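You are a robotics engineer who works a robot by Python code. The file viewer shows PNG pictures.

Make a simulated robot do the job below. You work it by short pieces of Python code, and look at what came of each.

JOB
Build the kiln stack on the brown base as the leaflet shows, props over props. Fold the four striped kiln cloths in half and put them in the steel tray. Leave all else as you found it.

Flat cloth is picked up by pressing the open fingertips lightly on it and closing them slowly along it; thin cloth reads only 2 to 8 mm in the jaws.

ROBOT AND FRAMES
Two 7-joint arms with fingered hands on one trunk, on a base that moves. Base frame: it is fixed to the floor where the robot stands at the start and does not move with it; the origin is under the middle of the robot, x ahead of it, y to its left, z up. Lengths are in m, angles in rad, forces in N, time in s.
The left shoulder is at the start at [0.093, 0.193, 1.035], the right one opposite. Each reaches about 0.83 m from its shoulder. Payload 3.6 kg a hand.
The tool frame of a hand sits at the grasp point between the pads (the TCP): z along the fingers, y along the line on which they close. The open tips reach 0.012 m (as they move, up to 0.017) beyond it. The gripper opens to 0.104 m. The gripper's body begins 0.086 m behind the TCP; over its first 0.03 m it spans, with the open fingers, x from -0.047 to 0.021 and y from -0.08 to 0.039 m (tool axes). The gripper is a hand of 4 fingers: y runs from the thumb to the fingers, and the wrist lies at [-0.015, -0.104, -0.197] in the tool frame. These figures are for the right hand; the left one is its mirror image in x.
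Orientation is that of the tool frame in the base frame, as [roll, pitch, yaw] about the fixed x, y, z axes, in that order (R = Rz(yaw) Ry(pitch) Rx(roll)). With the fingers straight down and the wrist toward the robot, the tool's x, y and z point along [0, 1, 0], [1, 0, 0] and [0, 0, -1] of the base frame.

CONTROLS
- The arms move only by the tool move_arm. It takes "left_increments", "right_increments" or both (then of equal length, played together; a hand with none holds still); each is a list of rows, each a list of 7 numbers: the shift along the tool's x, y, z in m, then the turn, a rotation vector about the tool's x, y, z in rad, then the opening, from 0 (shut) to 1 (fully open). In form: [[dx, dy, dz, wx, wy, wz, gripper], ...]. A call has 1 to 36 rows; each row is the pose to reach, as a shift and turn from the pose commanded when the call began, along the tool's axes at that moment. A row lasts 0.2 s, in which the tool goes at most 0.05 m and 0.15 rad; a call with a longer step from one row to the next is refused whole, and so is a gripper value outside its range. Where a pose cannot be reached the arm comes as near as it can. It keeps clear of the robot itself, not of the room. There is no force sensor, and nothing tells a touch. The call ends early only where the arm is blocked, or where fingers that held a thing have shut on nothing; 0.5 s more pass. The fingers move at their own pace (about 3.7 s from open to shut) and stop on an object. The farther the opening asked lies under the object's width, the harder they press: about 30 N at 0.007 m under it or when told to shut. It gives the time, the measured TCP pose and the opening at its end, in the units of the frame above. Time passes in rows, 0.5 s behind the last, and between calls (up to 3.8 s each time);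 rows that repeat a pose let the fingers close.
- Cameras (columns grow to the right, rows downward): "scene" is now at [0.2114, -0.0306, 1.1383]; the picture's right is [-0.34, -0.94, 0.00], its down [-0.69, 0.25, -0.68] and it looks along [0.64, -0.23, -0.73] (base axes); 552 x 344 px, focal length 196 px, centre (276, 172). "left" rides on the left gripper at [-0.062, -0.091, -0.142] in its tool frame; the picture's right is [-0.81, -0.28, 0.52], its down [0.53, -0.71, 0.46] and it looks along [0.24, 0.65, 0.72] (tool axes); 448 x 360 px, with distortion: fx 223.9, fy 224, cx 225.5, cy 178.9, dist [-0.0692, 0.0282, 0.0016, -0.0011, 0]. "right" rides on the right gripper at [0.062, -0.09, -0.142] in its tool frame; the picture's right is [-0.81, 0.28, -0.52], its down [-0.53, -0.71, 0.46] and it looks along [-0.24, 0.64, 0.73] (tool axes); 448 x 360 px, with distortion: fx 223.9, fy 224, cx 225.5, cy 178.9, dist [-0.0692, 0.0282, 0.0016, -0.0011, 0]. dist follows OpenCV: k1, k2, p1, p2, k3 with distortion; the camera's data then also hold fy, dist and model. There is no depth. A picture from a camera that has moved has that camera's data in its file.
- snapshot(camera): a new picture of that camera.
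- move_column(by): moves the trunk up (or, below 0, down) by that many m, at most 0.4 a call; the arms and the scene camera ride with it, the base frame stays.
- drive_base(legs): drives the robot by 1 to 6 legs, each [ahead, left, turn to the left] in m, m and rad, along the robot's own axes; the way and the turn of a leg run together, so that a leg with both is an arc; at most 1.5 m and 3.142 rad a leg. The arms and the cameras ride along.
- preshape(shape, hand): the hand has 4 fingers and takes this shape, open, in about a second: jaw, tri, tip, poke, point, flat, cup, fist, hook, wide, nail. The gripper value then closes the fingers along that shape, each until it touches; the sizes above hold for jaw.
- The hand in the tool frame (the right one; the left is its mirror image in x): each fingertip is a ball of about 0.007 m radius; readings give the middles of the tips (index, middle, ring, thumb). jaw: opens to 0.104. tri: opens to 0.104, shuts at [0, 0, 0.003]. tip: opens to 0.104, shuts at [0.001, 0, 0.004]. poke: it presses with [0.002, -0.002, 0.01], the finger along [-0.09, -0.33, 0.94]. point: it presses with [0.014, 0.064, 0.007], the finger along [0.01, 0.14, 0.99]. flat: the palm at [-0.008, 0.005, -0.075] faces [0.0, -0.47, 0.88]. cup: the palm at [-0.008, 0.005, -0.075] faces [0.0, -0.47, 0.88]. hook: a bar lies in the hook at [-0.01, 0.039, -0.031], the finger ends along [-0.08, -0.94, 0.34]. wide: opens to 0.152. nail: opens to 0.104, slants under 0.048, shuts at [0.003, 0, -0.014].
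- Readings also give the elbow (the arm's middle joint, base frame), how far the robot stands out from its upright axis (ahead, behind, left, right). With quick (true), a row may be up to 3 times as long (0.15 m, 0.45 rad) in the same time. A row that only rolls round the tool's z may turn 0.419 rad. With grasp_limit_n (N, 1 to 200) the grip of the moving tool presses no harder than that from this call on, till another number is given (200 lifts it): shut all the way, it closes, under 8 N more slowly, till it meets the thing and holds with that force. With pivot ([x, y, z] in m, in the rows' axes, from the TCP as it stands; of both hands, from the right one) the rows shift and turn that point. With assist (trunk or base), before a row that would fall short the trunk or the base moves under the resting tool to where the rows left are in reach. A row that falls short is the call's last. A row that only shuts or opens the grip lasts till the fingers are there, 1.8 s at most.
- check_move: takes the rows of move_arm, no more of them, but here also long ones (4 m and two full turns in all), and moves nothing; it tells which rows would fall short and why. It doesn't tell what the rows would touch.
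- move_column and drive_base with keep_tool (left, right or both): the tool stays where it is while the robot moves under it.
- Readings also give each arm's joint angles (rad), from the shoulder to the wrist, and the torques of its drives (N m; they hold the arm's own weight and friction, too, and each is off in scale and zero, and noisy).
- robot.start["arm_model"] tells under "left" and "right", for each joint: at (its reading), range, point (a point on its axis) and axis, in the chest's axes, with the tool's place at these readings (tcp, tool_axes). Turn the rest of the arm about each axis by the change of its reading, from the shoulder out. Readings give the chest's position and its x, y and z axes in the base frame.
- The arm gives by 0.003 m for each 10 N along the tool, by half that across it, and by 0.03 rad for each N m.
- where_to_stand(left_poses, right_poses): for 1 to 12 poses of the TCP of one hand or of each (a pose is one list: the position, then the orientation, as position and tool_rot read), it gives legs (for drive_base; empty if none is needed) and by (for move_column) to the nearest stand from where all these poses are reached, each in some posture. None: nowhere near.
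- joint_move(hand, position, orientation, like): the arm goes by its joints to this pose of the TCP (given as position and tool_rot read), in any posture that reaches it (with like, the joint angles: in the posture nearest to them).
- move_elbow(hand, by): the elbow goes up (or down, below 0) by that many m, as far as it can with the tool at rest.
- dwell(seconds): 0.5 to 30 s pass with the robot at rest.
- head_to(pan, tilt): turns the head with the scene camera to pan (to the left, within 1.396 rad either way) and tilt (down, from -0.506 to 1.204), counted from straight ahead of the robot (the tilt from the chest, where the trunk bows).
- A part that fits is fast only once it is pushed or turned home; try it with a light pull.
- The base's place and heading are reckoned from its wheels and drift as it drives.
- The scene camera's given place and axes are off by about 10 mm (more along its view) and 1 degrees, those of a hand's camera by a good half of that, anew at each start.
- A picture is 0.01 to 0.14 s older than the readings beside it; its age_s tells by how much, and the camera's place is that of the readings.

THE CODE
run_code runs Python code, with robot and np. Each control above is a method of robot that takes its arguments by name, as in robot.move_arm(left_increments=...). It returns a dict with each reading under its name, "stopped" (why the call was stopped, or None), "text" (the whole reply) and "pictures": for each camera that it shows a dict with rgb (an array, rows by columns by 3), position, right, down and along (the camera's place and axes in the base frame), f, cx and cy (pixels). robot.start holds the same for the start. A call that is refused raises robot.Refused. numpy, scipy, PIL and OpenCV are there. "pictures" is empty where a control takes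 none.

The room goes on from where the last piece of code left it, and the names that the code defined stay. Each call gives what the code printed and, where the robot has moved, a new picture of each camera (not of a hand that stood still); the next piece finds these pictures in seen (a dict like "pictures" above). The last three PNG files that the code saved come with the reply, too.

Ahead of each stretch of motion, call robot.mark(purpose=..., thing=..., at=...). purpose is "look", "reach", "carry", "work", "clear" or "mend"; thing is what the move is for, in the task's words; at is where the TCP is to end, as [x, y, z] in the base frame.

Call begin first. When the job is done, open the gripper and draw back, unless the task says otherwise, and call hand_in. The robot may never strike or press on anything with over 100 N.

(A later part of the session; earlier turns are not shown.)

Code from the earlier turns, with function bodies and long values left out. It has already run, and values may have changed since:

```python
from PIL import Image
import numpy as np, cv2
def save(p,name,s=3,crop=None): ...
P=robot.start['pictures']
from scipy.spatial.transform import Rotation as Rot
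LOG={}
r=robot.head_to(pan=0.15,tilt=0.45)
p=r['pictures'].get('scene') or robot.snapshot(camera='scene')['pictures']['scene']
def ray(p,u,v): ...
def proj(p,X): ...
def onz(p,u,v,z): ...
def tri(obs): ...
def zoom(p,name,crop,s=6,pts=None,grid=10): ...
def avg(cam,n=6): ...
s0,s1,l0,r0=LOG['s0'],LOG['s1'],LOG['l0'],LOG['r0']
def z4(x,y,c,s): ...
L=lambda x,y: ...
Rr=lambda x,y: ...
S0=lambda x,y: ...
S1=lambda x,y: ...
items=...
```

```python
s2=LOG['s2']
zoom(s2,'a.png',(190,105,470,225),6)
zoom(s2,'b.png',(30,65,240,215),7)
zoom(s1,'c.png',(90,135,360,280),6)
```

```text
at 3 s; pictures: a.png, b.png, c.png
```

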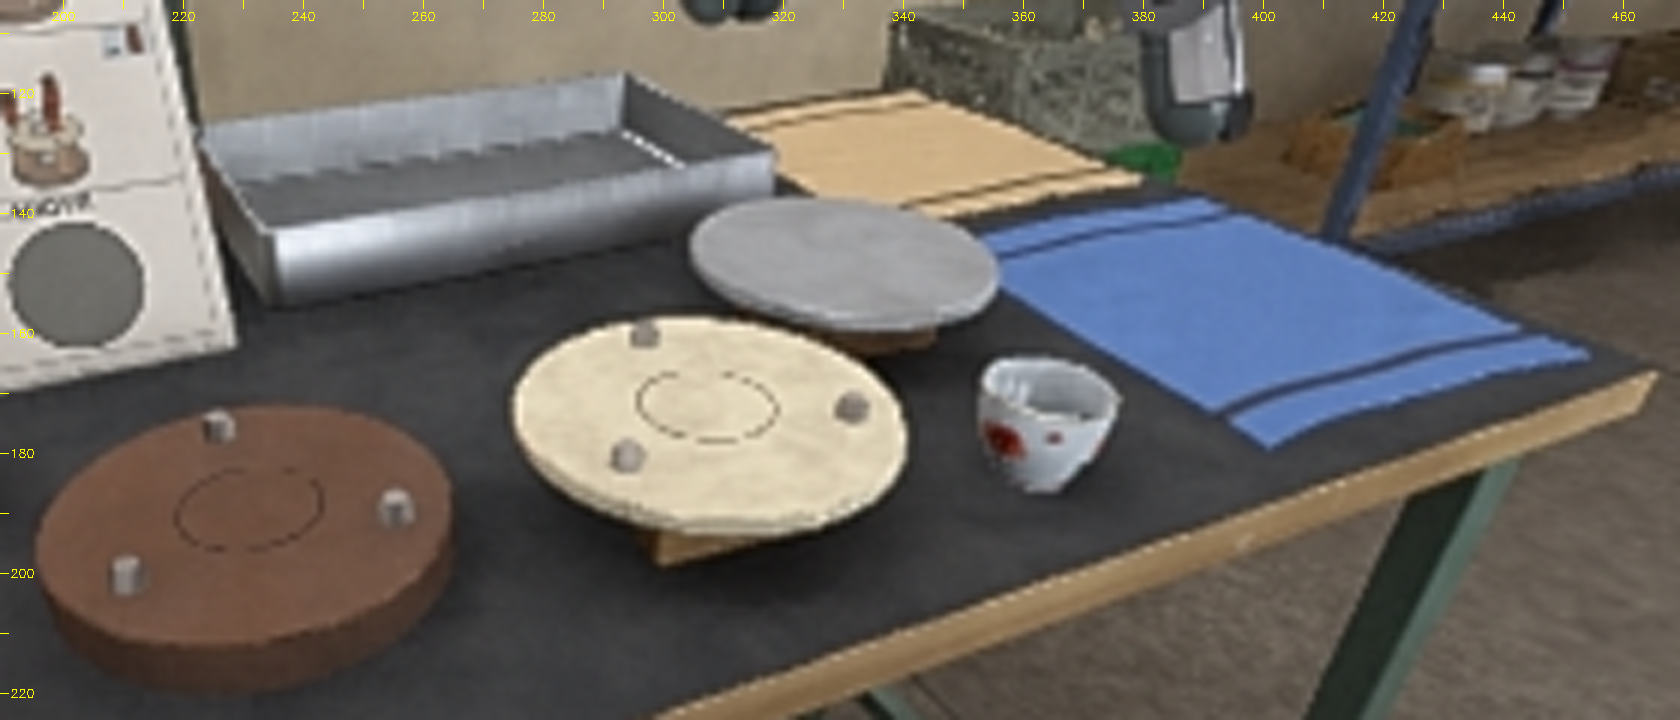

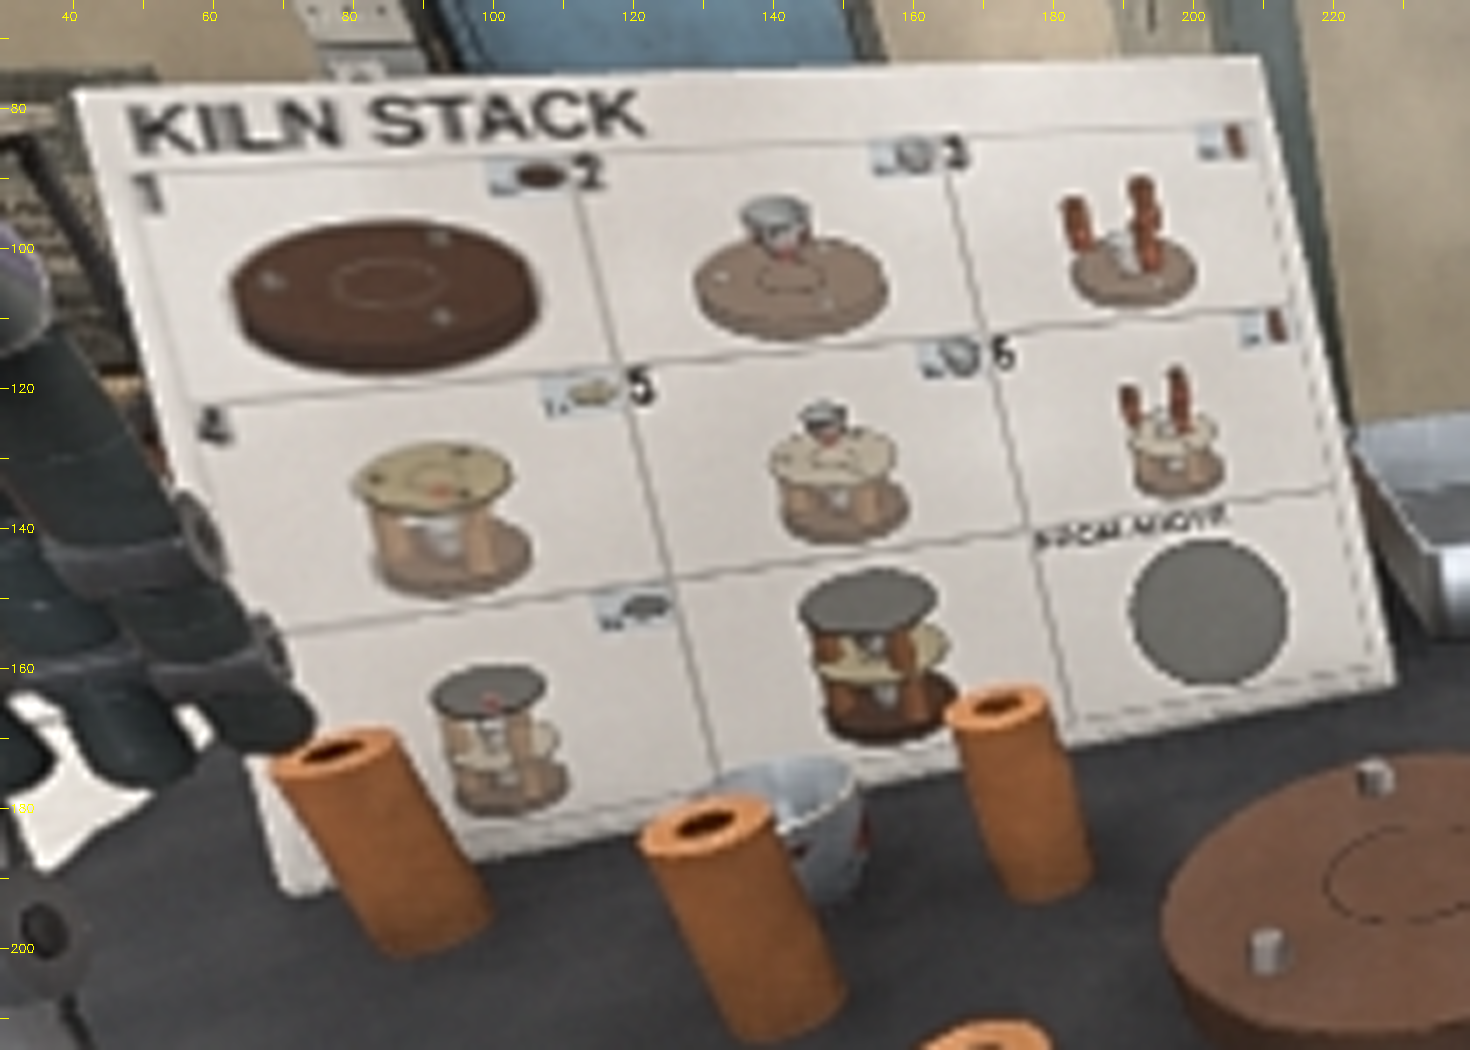

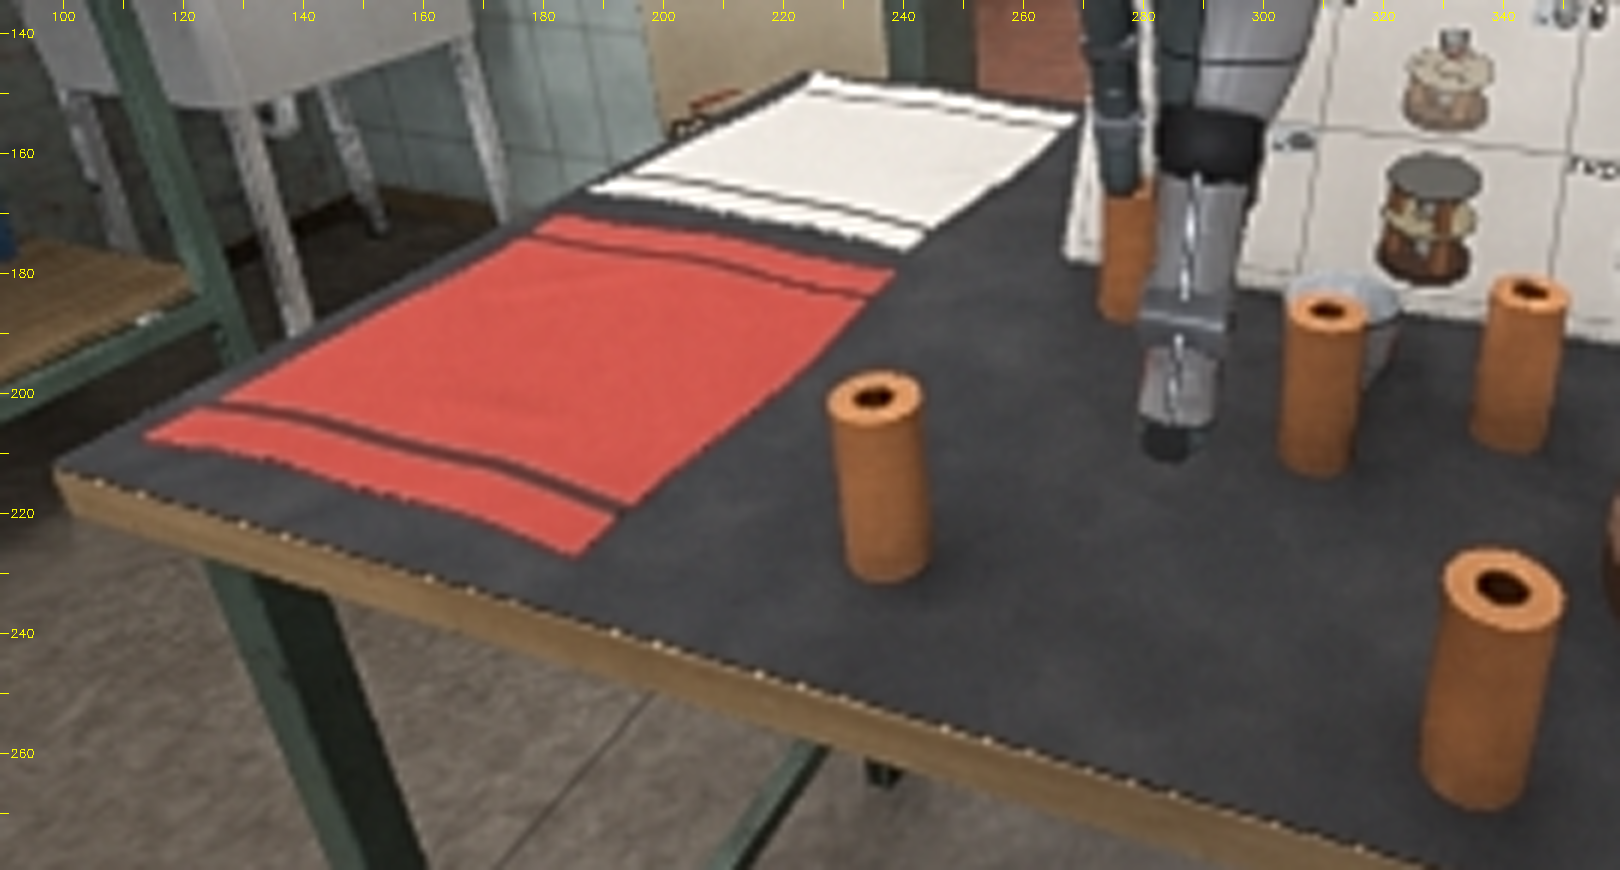

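```python
from scipy.optimize import least_squares
CAMOF={'s':'scene','l':'left','r':'right'}
CAL={c:np.zeros(6) for c in ('scene','left','right')}
def corr(p,c):
    q=dict(p);Rm=np.stack([p['right'],p['down'],p['along']],1)
    U,_,Vt=np.linalg.svd(Rm);Rm=U@Vt
    q['position']=np.array(p['position'])+Rm@c[3:6]
    R2=Rm@Rot.from_rotvec(c[:3]).as_matrix()
    q['right'],q['down'],q['along']=R2.T
    return q
def C(k): return corr(LOG[k],CAL[CAMOF[k[0]]])
OBS=[]
def ob(k,crop,s,**pts):
    for n,(x,y) in pts.items(): OBS.append((k,n,crop[0]+x/s-.5,crop[1]+y/s-.5))
ob('l0',(110,0),4,pA=(912,771),pB=(569,538),pC=(719,374),pD=(326,516),g1=(1045,556),g2=(1065,333),ring=(1161,445),lbr=(997,208),ltl=(21,128),fa=(816,199))
ob('r0',(0,0),4,pA=(324,449),pB=(459,227),pC=(640,310),pD=(429,40),g1=(569,544),g2=(753,527),g3=(735,683),ring=(683,593),lbr=(870,506),ltr=(1186,138),fa=(831,375),h1=(849,828),h2=(1005,785))
ob('s0',(0,0),3,pA=(686,400),pB=(584,295),pC=(693,262),pD=(450,251),pE=(294,407),g1=(795,378),g2=(842,313),g3=(930,364),ring=(854,359),lbr=(849,282),fa=(774,236),h1=(1062,355),h2=(1080,293),h3=(1200,347),ring2=(1111,337),lbl=(434,311))
ob('s1',(90,135),6,pA=(1502,587),pB=(1327,310),pC=(1528,290),pE=(873,397),lbl=(1065,260))
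ob('s1',(290,90),10,ltr=(1186,121),lbr=(1070,1080),fa=(819,888))
ob('s1',(0,0),3,g1=(1126,694),g2=(1185,634),g3=(1305,731),ring=(1200,693),h1=(1531,789),h2=(1551,703))
ob('s2',(30,65),7,pB=(707,823),pC=(996,706),pD=(335,751),ltl=(73,90),ltr=(1259,57),lbr=(1396,684),lbl=(283,897),fa=(1210,611))
ob('s2',(190,105),6,g1=(126,565),g2=(219,419),g3=(396,499),ring=(250,510),h1=(627,454),h2=(645,332),h3=(852,406),ring2=(707,407))
ob('s2',(0,0),3,pA=(508,653))
PT={}
def BA(same=[],verbose=True):
    names=sorted({o[1] for o in OBS})
    for n in names:
        if n not in PT: PT[n]=tri([(C(k),u,v) for k,m,u,v in OBS if m==n])[0]
    cams=list(CAL)
    x0=np.concatenate([CAL[c] for c in cams]+[PT[n] for n in names])
    keys=sorted({o[0] for o in OBS})
    idx={k:[i for i,o in enumerate(OBS) if o[0]==k] for k in keys}
    def f(x):
        cal={c:x[6*i:6*i+6] for i,c in enumerate(cams)};X=x[18:].reshape(-1,3);d=dict(zip(names,X))
        out=[]
        for k in keys:
            q=corr(LOG[k],cal[CAMOF[k[0]]])
            out.append(((proj(q,[d[OBS[i][1]] for i in idx[k]])-[OBS[i][2:4] for i in idx[k]])/.4).ravel())
        for c in cams:
            s=1 if c=='scene' else .6
            out.append(cal[c]/(s*np.array([.012]*3+[.006,.006,.01])))
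        for g in same:
            z=np.array([d[n][2] for n in g]);out.append((z-z.mean())/.0005)
        return np.concatenate(out)
    s=least_squares(f,x0,loss='soft_l1',x_scale=.01)
    for i,c in enumerate(cams): CAL[c]=s.x[6*i:6*i+6]
    for n,X in zip(names,s.x[18:].reshape(-1,3)): PT[n]=X
    if verbose:
        print('rms',np.sqrt(np.mean(s.fun**2))*.4,CAL)
        for n in names: print(n,PT[n])
BA([['pA','pB','pC','pD','pE'],['g1','g2','g3'],['h1','h2','h3']])
```

```text
rms 0.1787652824746735 {'scene': array([ 0.0126,  0.0038,  0.0023, -0.0009, -0.0033,  0.0146]), 'left': array([ 0.0036,  0.0015,  0.0021, -0.0037,  0.0011,  0.0051]), 'right': array([ 0.0031, -0.0021, -0.0011, -0.002 ,  0.0006,  0.0019])}
fa [ 0.8277 -0.1963  0.8948]
g1 [ 0.5939 -0.1414  0.8821]
g2 [ 0.6753 -0.2108  0.8821]
g3 [ 0.5749 -0.2464  0.8821]
h1 [ 0.5227 -0.3237  0.9035]
h2 [ 0.5996 -0.397   0.9035]
h3 [ 0.497  -0.4263  0.9035]
lbl [0.8528 0.139  0.8593]
lbr [ 0.7963 -0.2672  0.8495]
ltl [0.9907 0.11   1.1136]
ltr [ 0.9423 -0.2945  1.1109]
pA [ 0.5318 -0.0553  0.9229]
pB [ 0.6952 -0.0062  0.923 ]
pC [ 0.7262 -0.0951  0.923 ]
pD [0.8189 0.0957 0.923 ]
pE [0.6035 0.1652 0.923 ]
ring [ 0.6126 -0.1991  0.8746]
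ring2 [ 0.5343 -0.3773  0.9013]
at 3 s; pictures: none, as the robot has not moved
```

```python
def topview(p,z,xr=(.3,1.4),yr=(-1.1,.75),res=.0012,grid=.1):
    xs=np.arange(xr[1],xr[0],-res);ys=np.arange(yr[1],yr[0],-res)
    X,Y=np.meshgrid(xs,ys,indexing='ij')
    W=np.stack([X.ravel(),Y.ravel(),np.full(X.size,z)],1)
    uv=proj(p,W).astype(np.float32)
    D=(W-p['position']);zz=D@p['along']
    bad=(zz<.02)|(np.linalg.norm(D,axis=1)>2.2*zz)
    uv[bad]=-10
    im=cv2.remap(np.ascontiguousarray(p['rgb']),uv[:,0].reshape(X.shape),uv[:,1].reshape(X.shape),cv2.INTER_CUBIC)
    if grid:
        for x in np.arange(np.ceil(xr[0]/grid)*grid,xr[1],grid):
            r=int(round((xr[1]-x)/res));im[min(r,im.shape[0]-1),::4]=(0,255,255);cv2.putText(im,'%.2f'%x,(2,r-2),0,.4,(255,255,0),1)
        for y in np.arange(np.ceil(yr[0]/grid)*grid,yr[1],grid):
            c=int(round((yr[1]-y)/res));im[::4,min(c,im.shape[1]-1)]=(0,255,255);cv2.putText(im,'%.2f'%y,(c+2,12),0,.4,(255,255,0),1)
    return im
Image.fromarray(topview(C('s1'),.85)).save('a.png')
Image.fromarray(topview(C('s2'),.85)).save('b.png')
Image.fromarray(topview(C('s0'),.85)).save('c.png')
```

```text
at 3 s; pictures: a.png, b.png, c.png
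```

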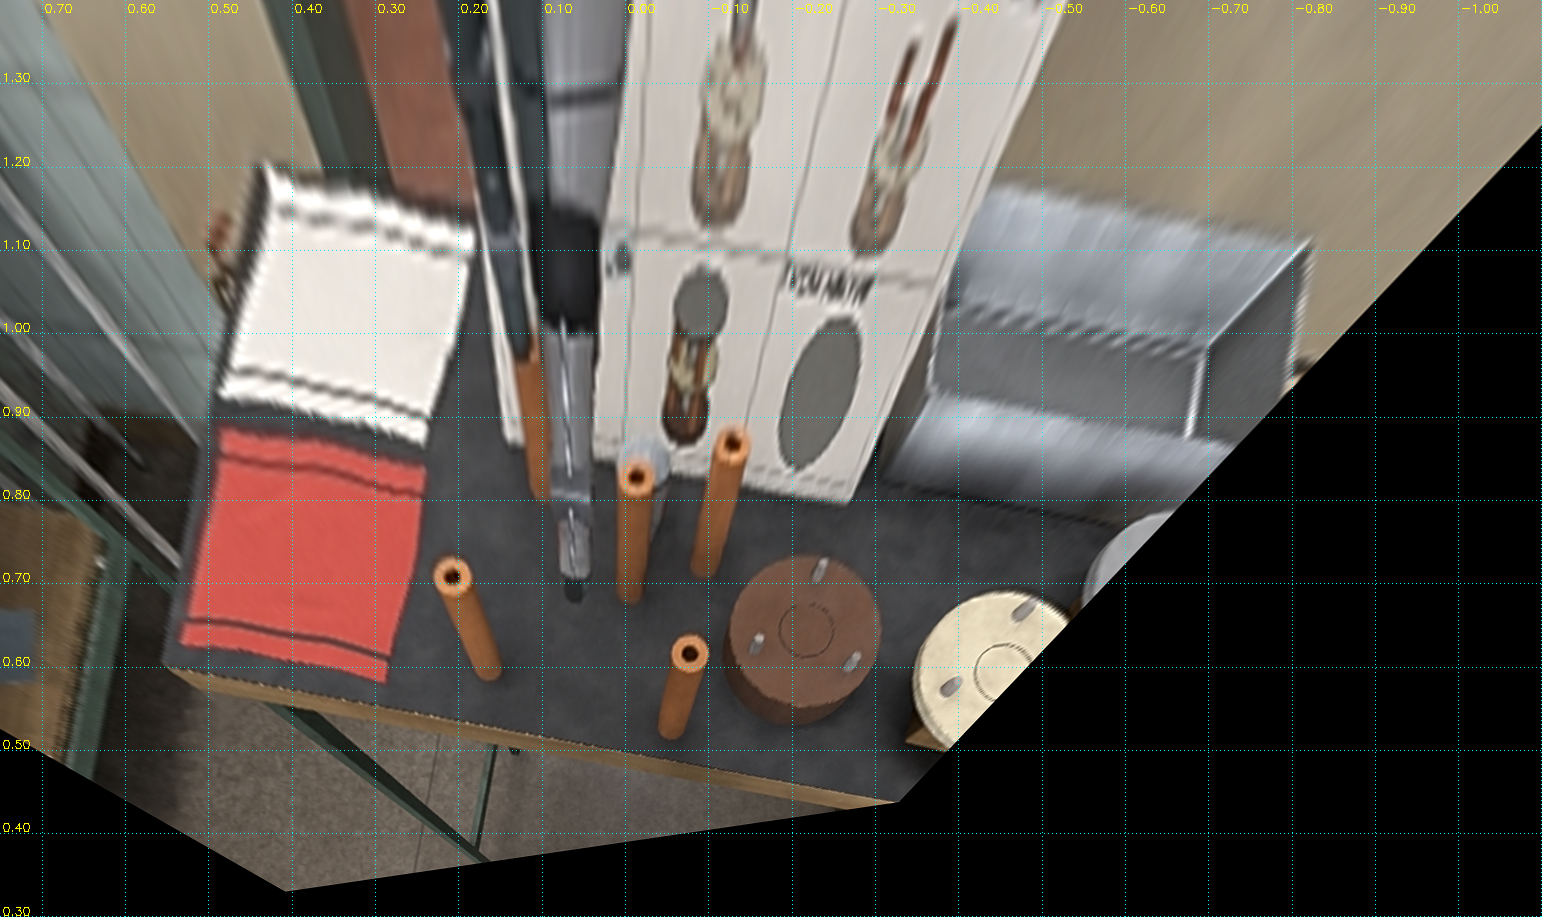

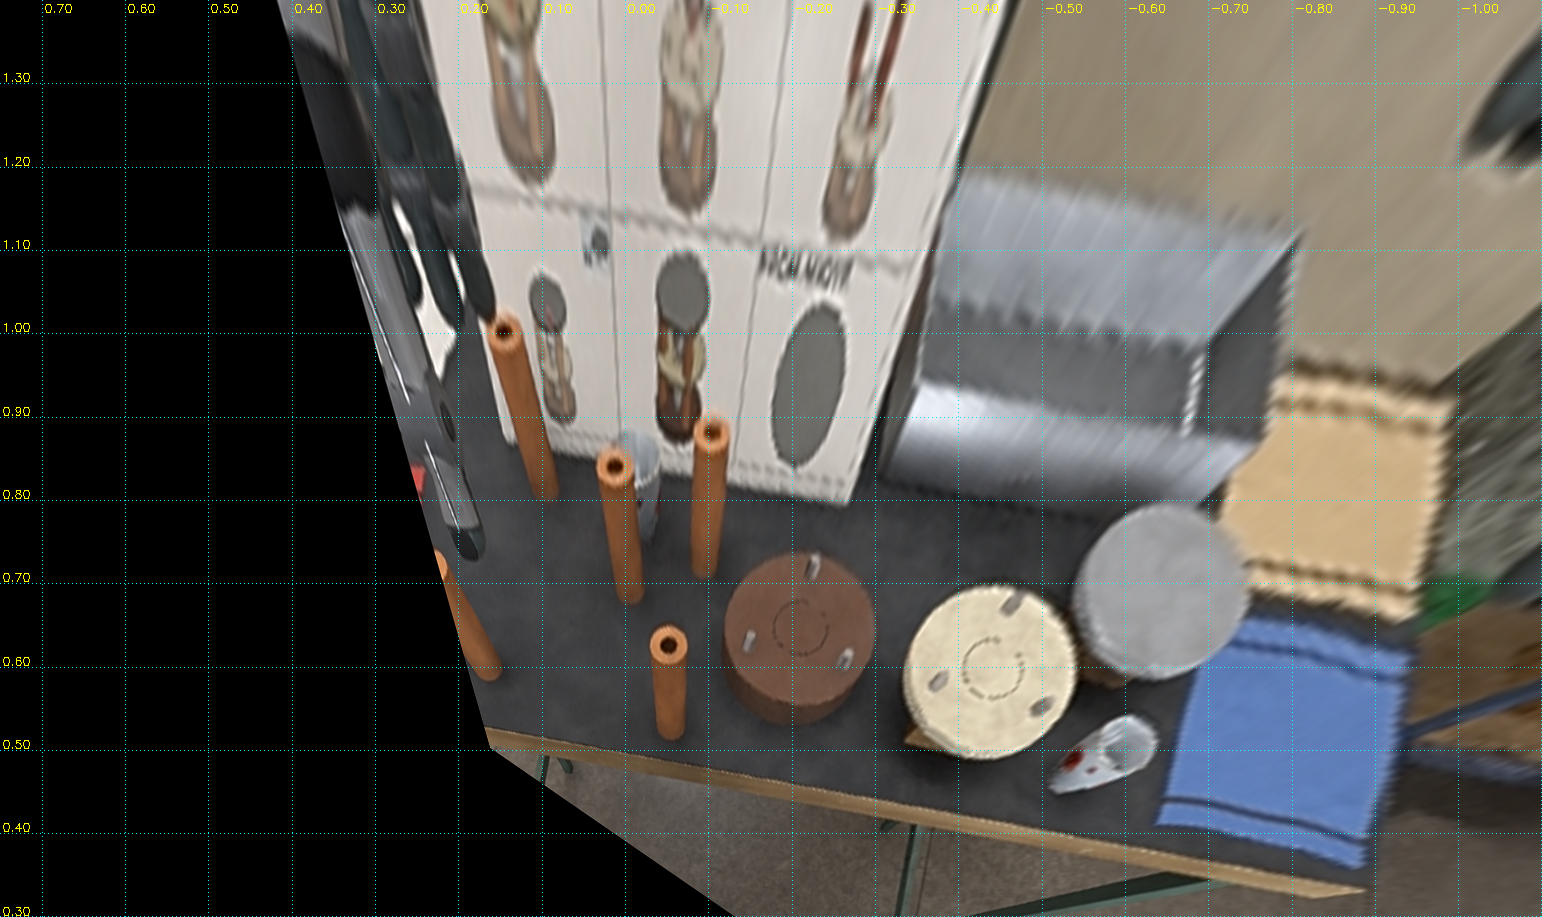

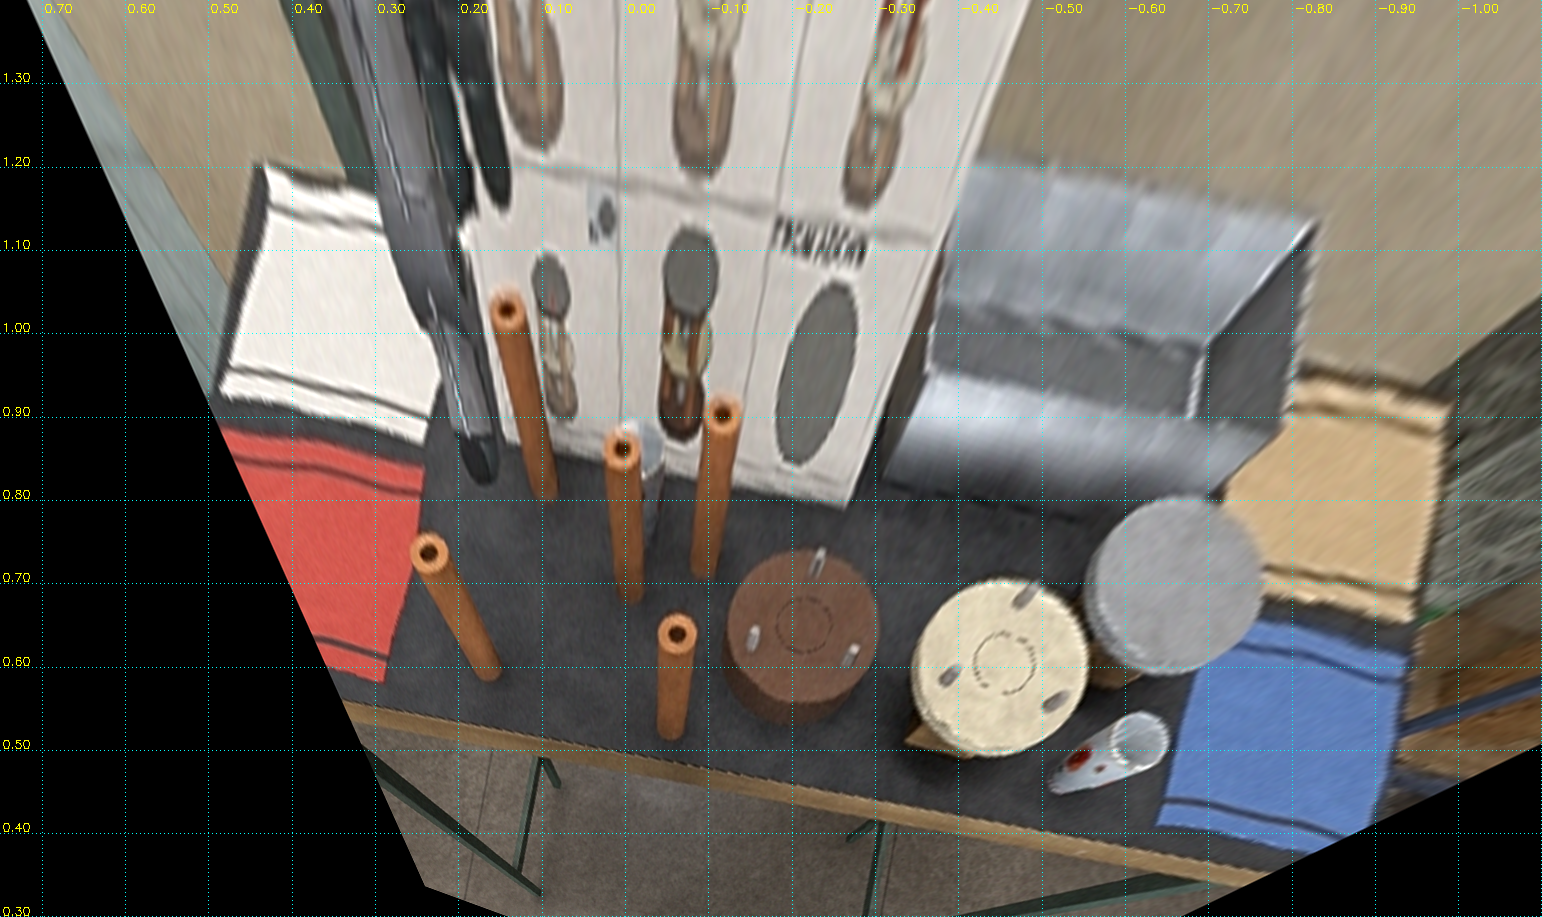

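```python
print(proj(C('r0'),[PT['pE'],PT['pE']-[0,0,.073]]))
robot.mark(purpose="look",thing="props and steel tray",at=[0.5022,0.0372,1.24])
r=robot.move_column(by=0.2)
print(r['text'])
r=robot.head_to(pan=-0.4,tilt=0.75)
ST=r
LOG['s3']=avg('scene');LOG['l3']=avg('left');LOG['r3']=avg('right')
print({k:v for k,v in LOG['s3'].items() if k!='rgb'})
zoom(LOG['s3'],'a.png',(0,0,552,344),3,grid=20)
zoom(LOG['l3'],'b.png',(0,0,448,360),3,grid=20)
zoom(LOG['r3'],'c.png',(0,0,448,360),3,grid=20)
```

```text
[[-24.807    2.7073]
 [ -9.0514  46.5792]]
time_s: 5.9
left_position: [0.5025, 0.0368, 1.2396]
left_tool_rot: [-3.138, 0.002, 1.571]
left_width: 0.1036
left_shape: jaw
left_fingertips: [[-0.0057, 0.0586, 0.0032], [0.0113, 0.0587, 0.0038], [0.0285, 0.0597, -0.0006], [0.0005, -0.0591, 0.0016]]
left_joint angles: [2.039, 0.389, -1.007, 1.773, 1.105, -1.958, 1.145]
left_joint torques: [13.67, 0.79, 4.1, -2.11, -0.36, 0.16, 0.17]
left_elbow: [0.348, 0.288, 1.278]
right_position: [0.3872, -0.2804, 1.3036]
right_tool_rot: [-3.14, -0.002, 1.573]
right_width: 0.1036
right_shape: jaw
right_fingertips: [[0.0055, 0.0575, 0.0032], [-0.0112, 0.0586, 0.0039], [-0.0287, 0.0593, 0.0], [-0.0003, -0.0587, 0.0017]]
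right_joint angles: [0.531, 2.149, 0.463, 2.03, 1.995, -1.269, 0.665]
right_joint torques: [5.25, 8.31, 4.41, -4.16, -0.28, 0.5, 0.06]
right_elbow: [0.05, -0.447, 1.418]
trunk travel left (down, up): [-0.463, 0.073]
robot x, y, heading: [0.0019, -0.0025, 0.004]
stands out: [0.58, 0.26, 0.36, 0.53]
chest position: [0.0339, -0.0001, 1.2424]
chest axes: [[0.9303, 0.0001, -0.3669], [0.0, 1.0, 0.0001], [0.3669, -0.0001, 0.9303]]
head pan, tilt: [-0.599, 0.55]
{'position': array([ 0.1554, -0.0367,  1.3511]), 'right': array([-0.3904, -0.9206,  0.    ]), 'down': array([-0.6264,  0.2656, -0.7329]), 'along': array([ 0.6747, -0.2861, -0.6804]), 'f': 195.8, 'cx': 276.0, 'cy': 172.0, 'age_s': 0.032}
at 7 s; pictures: scene, right, left, a.png, b.png, c.png
```

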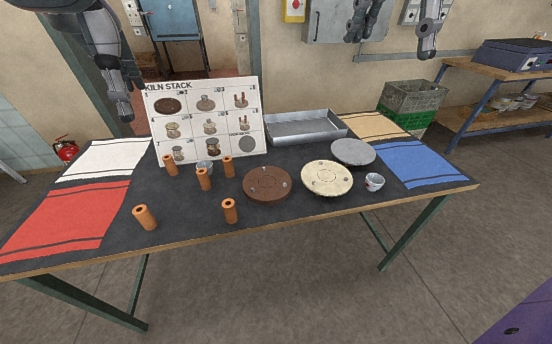

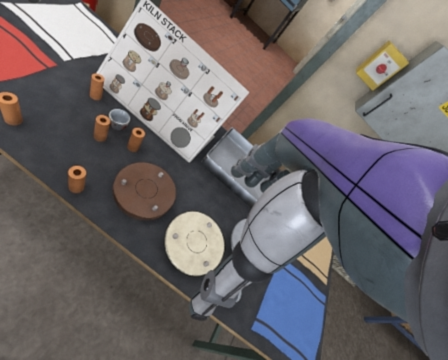

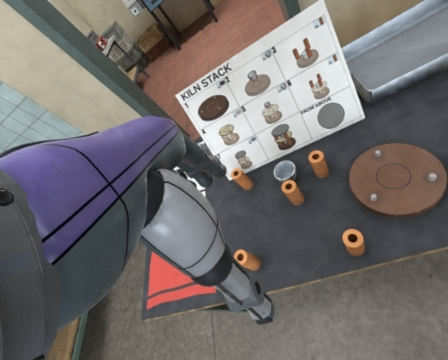

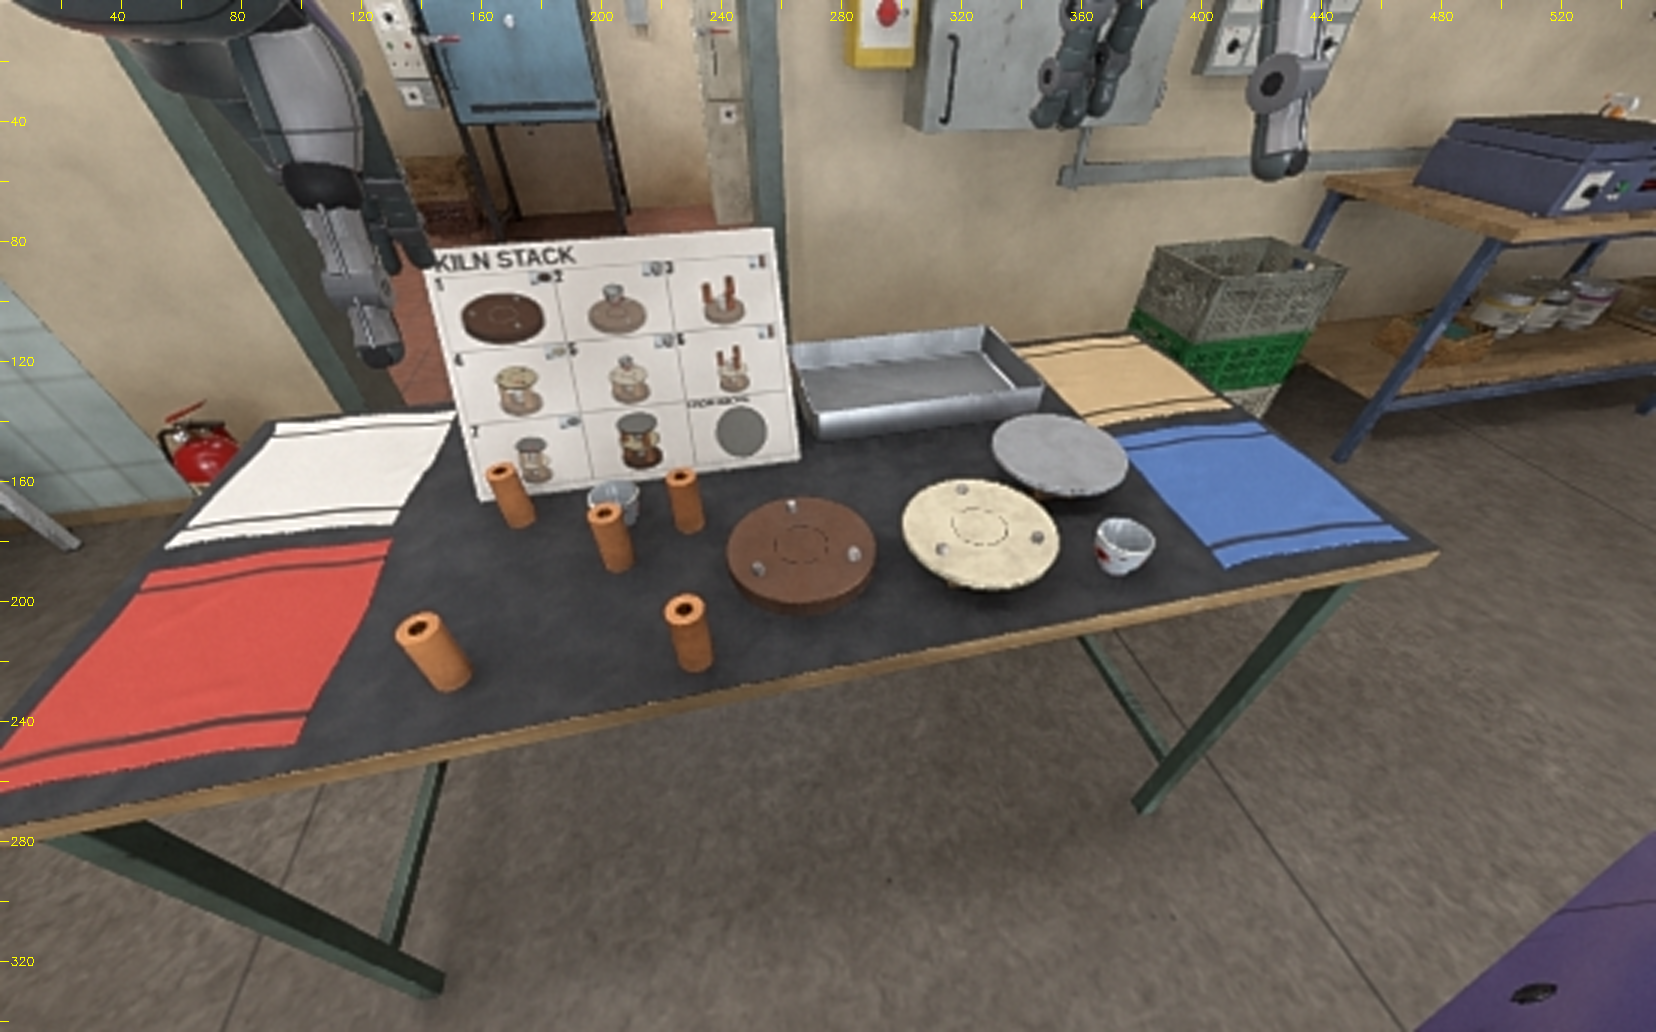

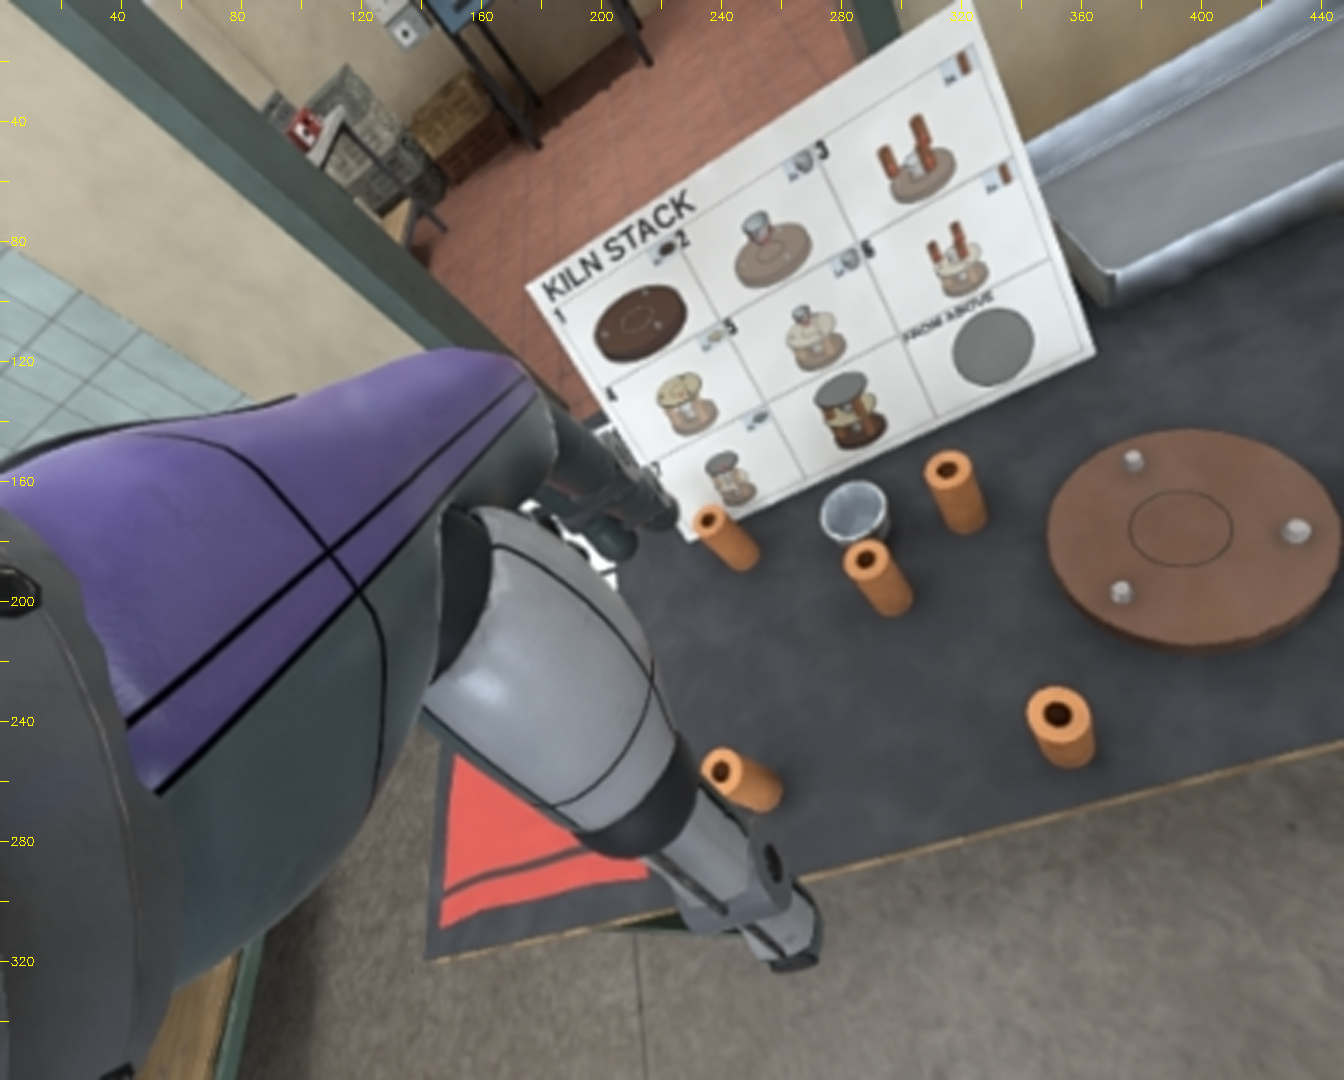

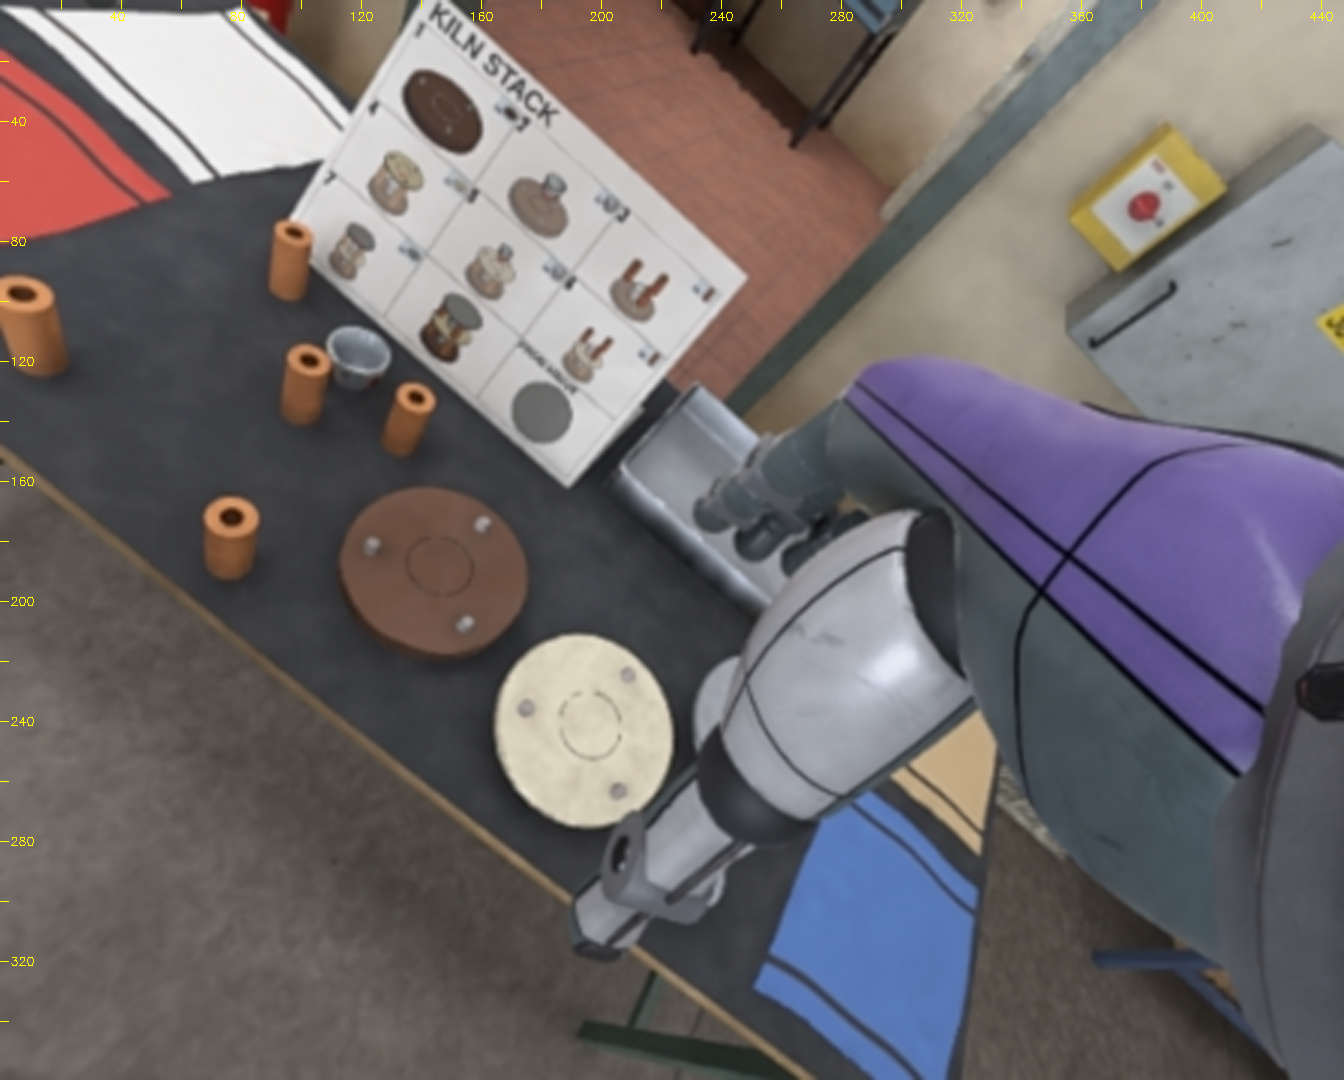

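```python
ob('s3',(0,0),3,pA=(685,609),pB=(604,513),pC=(681,476),pD=(500,470),pE=(418,628),ring=(801,545),ring2=(979,526),lbr=(801,460),ltr=(773,228),lbl=(480,500),fa=(741,431))
ob('l3',(0,0),3,pA=(1057,714),pB=(866,559),pC=(947,470),pD=(708,521),pE=(721,772),ring=(1180,528),lbr=(1097,352),ltl=(525,286),lbl=(690,543),fa=(993,346),g1=(1121,590),g2=(1134,457),g3=(1299,529))
ob('r3',(0,0),3,pA=(232,517),pB=(310,361),pC=(416,398),pD=(294,233),pE=(23,294),ring=(439,566),ring2=(590,725),lbr=(568,488),ltr=(748,277),fa=(541,412),g1=(372,543),g2=(484,521),g3=(466,621),h1=(527,707),h2=(629,673),h3=(619,790))
BA([['pA','pB','pC','pD','pE'],['g1','g2','g3'],['h1','h2','h3']])
zoom(s2,'a.png',(380,0,552,170),7)
zoom(s1,'b.png',(0,90,200,260),7)
zoom(LOG['s3'],'c.png',(230,95,400,215),8)
```

```text
rms 0.20309333157036683 {'scene': array([ 0.0136,  0.0075,  0.0031, -0.0015, -0.003 ,  0.0157]), 'left': array([ 0.0071,  0.0023,  0.0029, -0.0032,  0.0001,  0.007 ]), 'right': array([ 0.0021,  0.    ,  0.0014, -0.0004,  0.0012,  0.0023])}
fa [ 0.8343 -0.1998  0.8919]
g1 [ 0.5969 -0.1432  0.88  ]
g2 [ 0.6786 -0.2135  0.8801]
g3 [ 0.5766 -0.2487  0.8804]
h1 [ 0.5252 -0.3274  0.9009]
h2 [ 0.6028 -0.4019  0.9009]
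h3 [ 0.4996 -0.4317  0.9008]
lbl [0.8745 0.1423 0.8493]
lbr [ 0.8011 -0.2714  0.8467]
ltl [1.0288 0.1158 1.1098]
ltr [ 0.9475 -0.2988  1.1105]
pA [ 0.5348 -0.0565  0.9206]
pB [ 0.6997 -0.0077  0.9207]
pC [ 0.7305 -0.0973  0.9207]
pD [0.8241 0.0947 0.9208]
pE [0.607  0.165  0.9206]
ring [ 0.6164 -0.2018  0.8716]
ring2 [ 0.5421 -0.387   0.8951]
at 7 s; pictures: a.png, b.png, c.png
```

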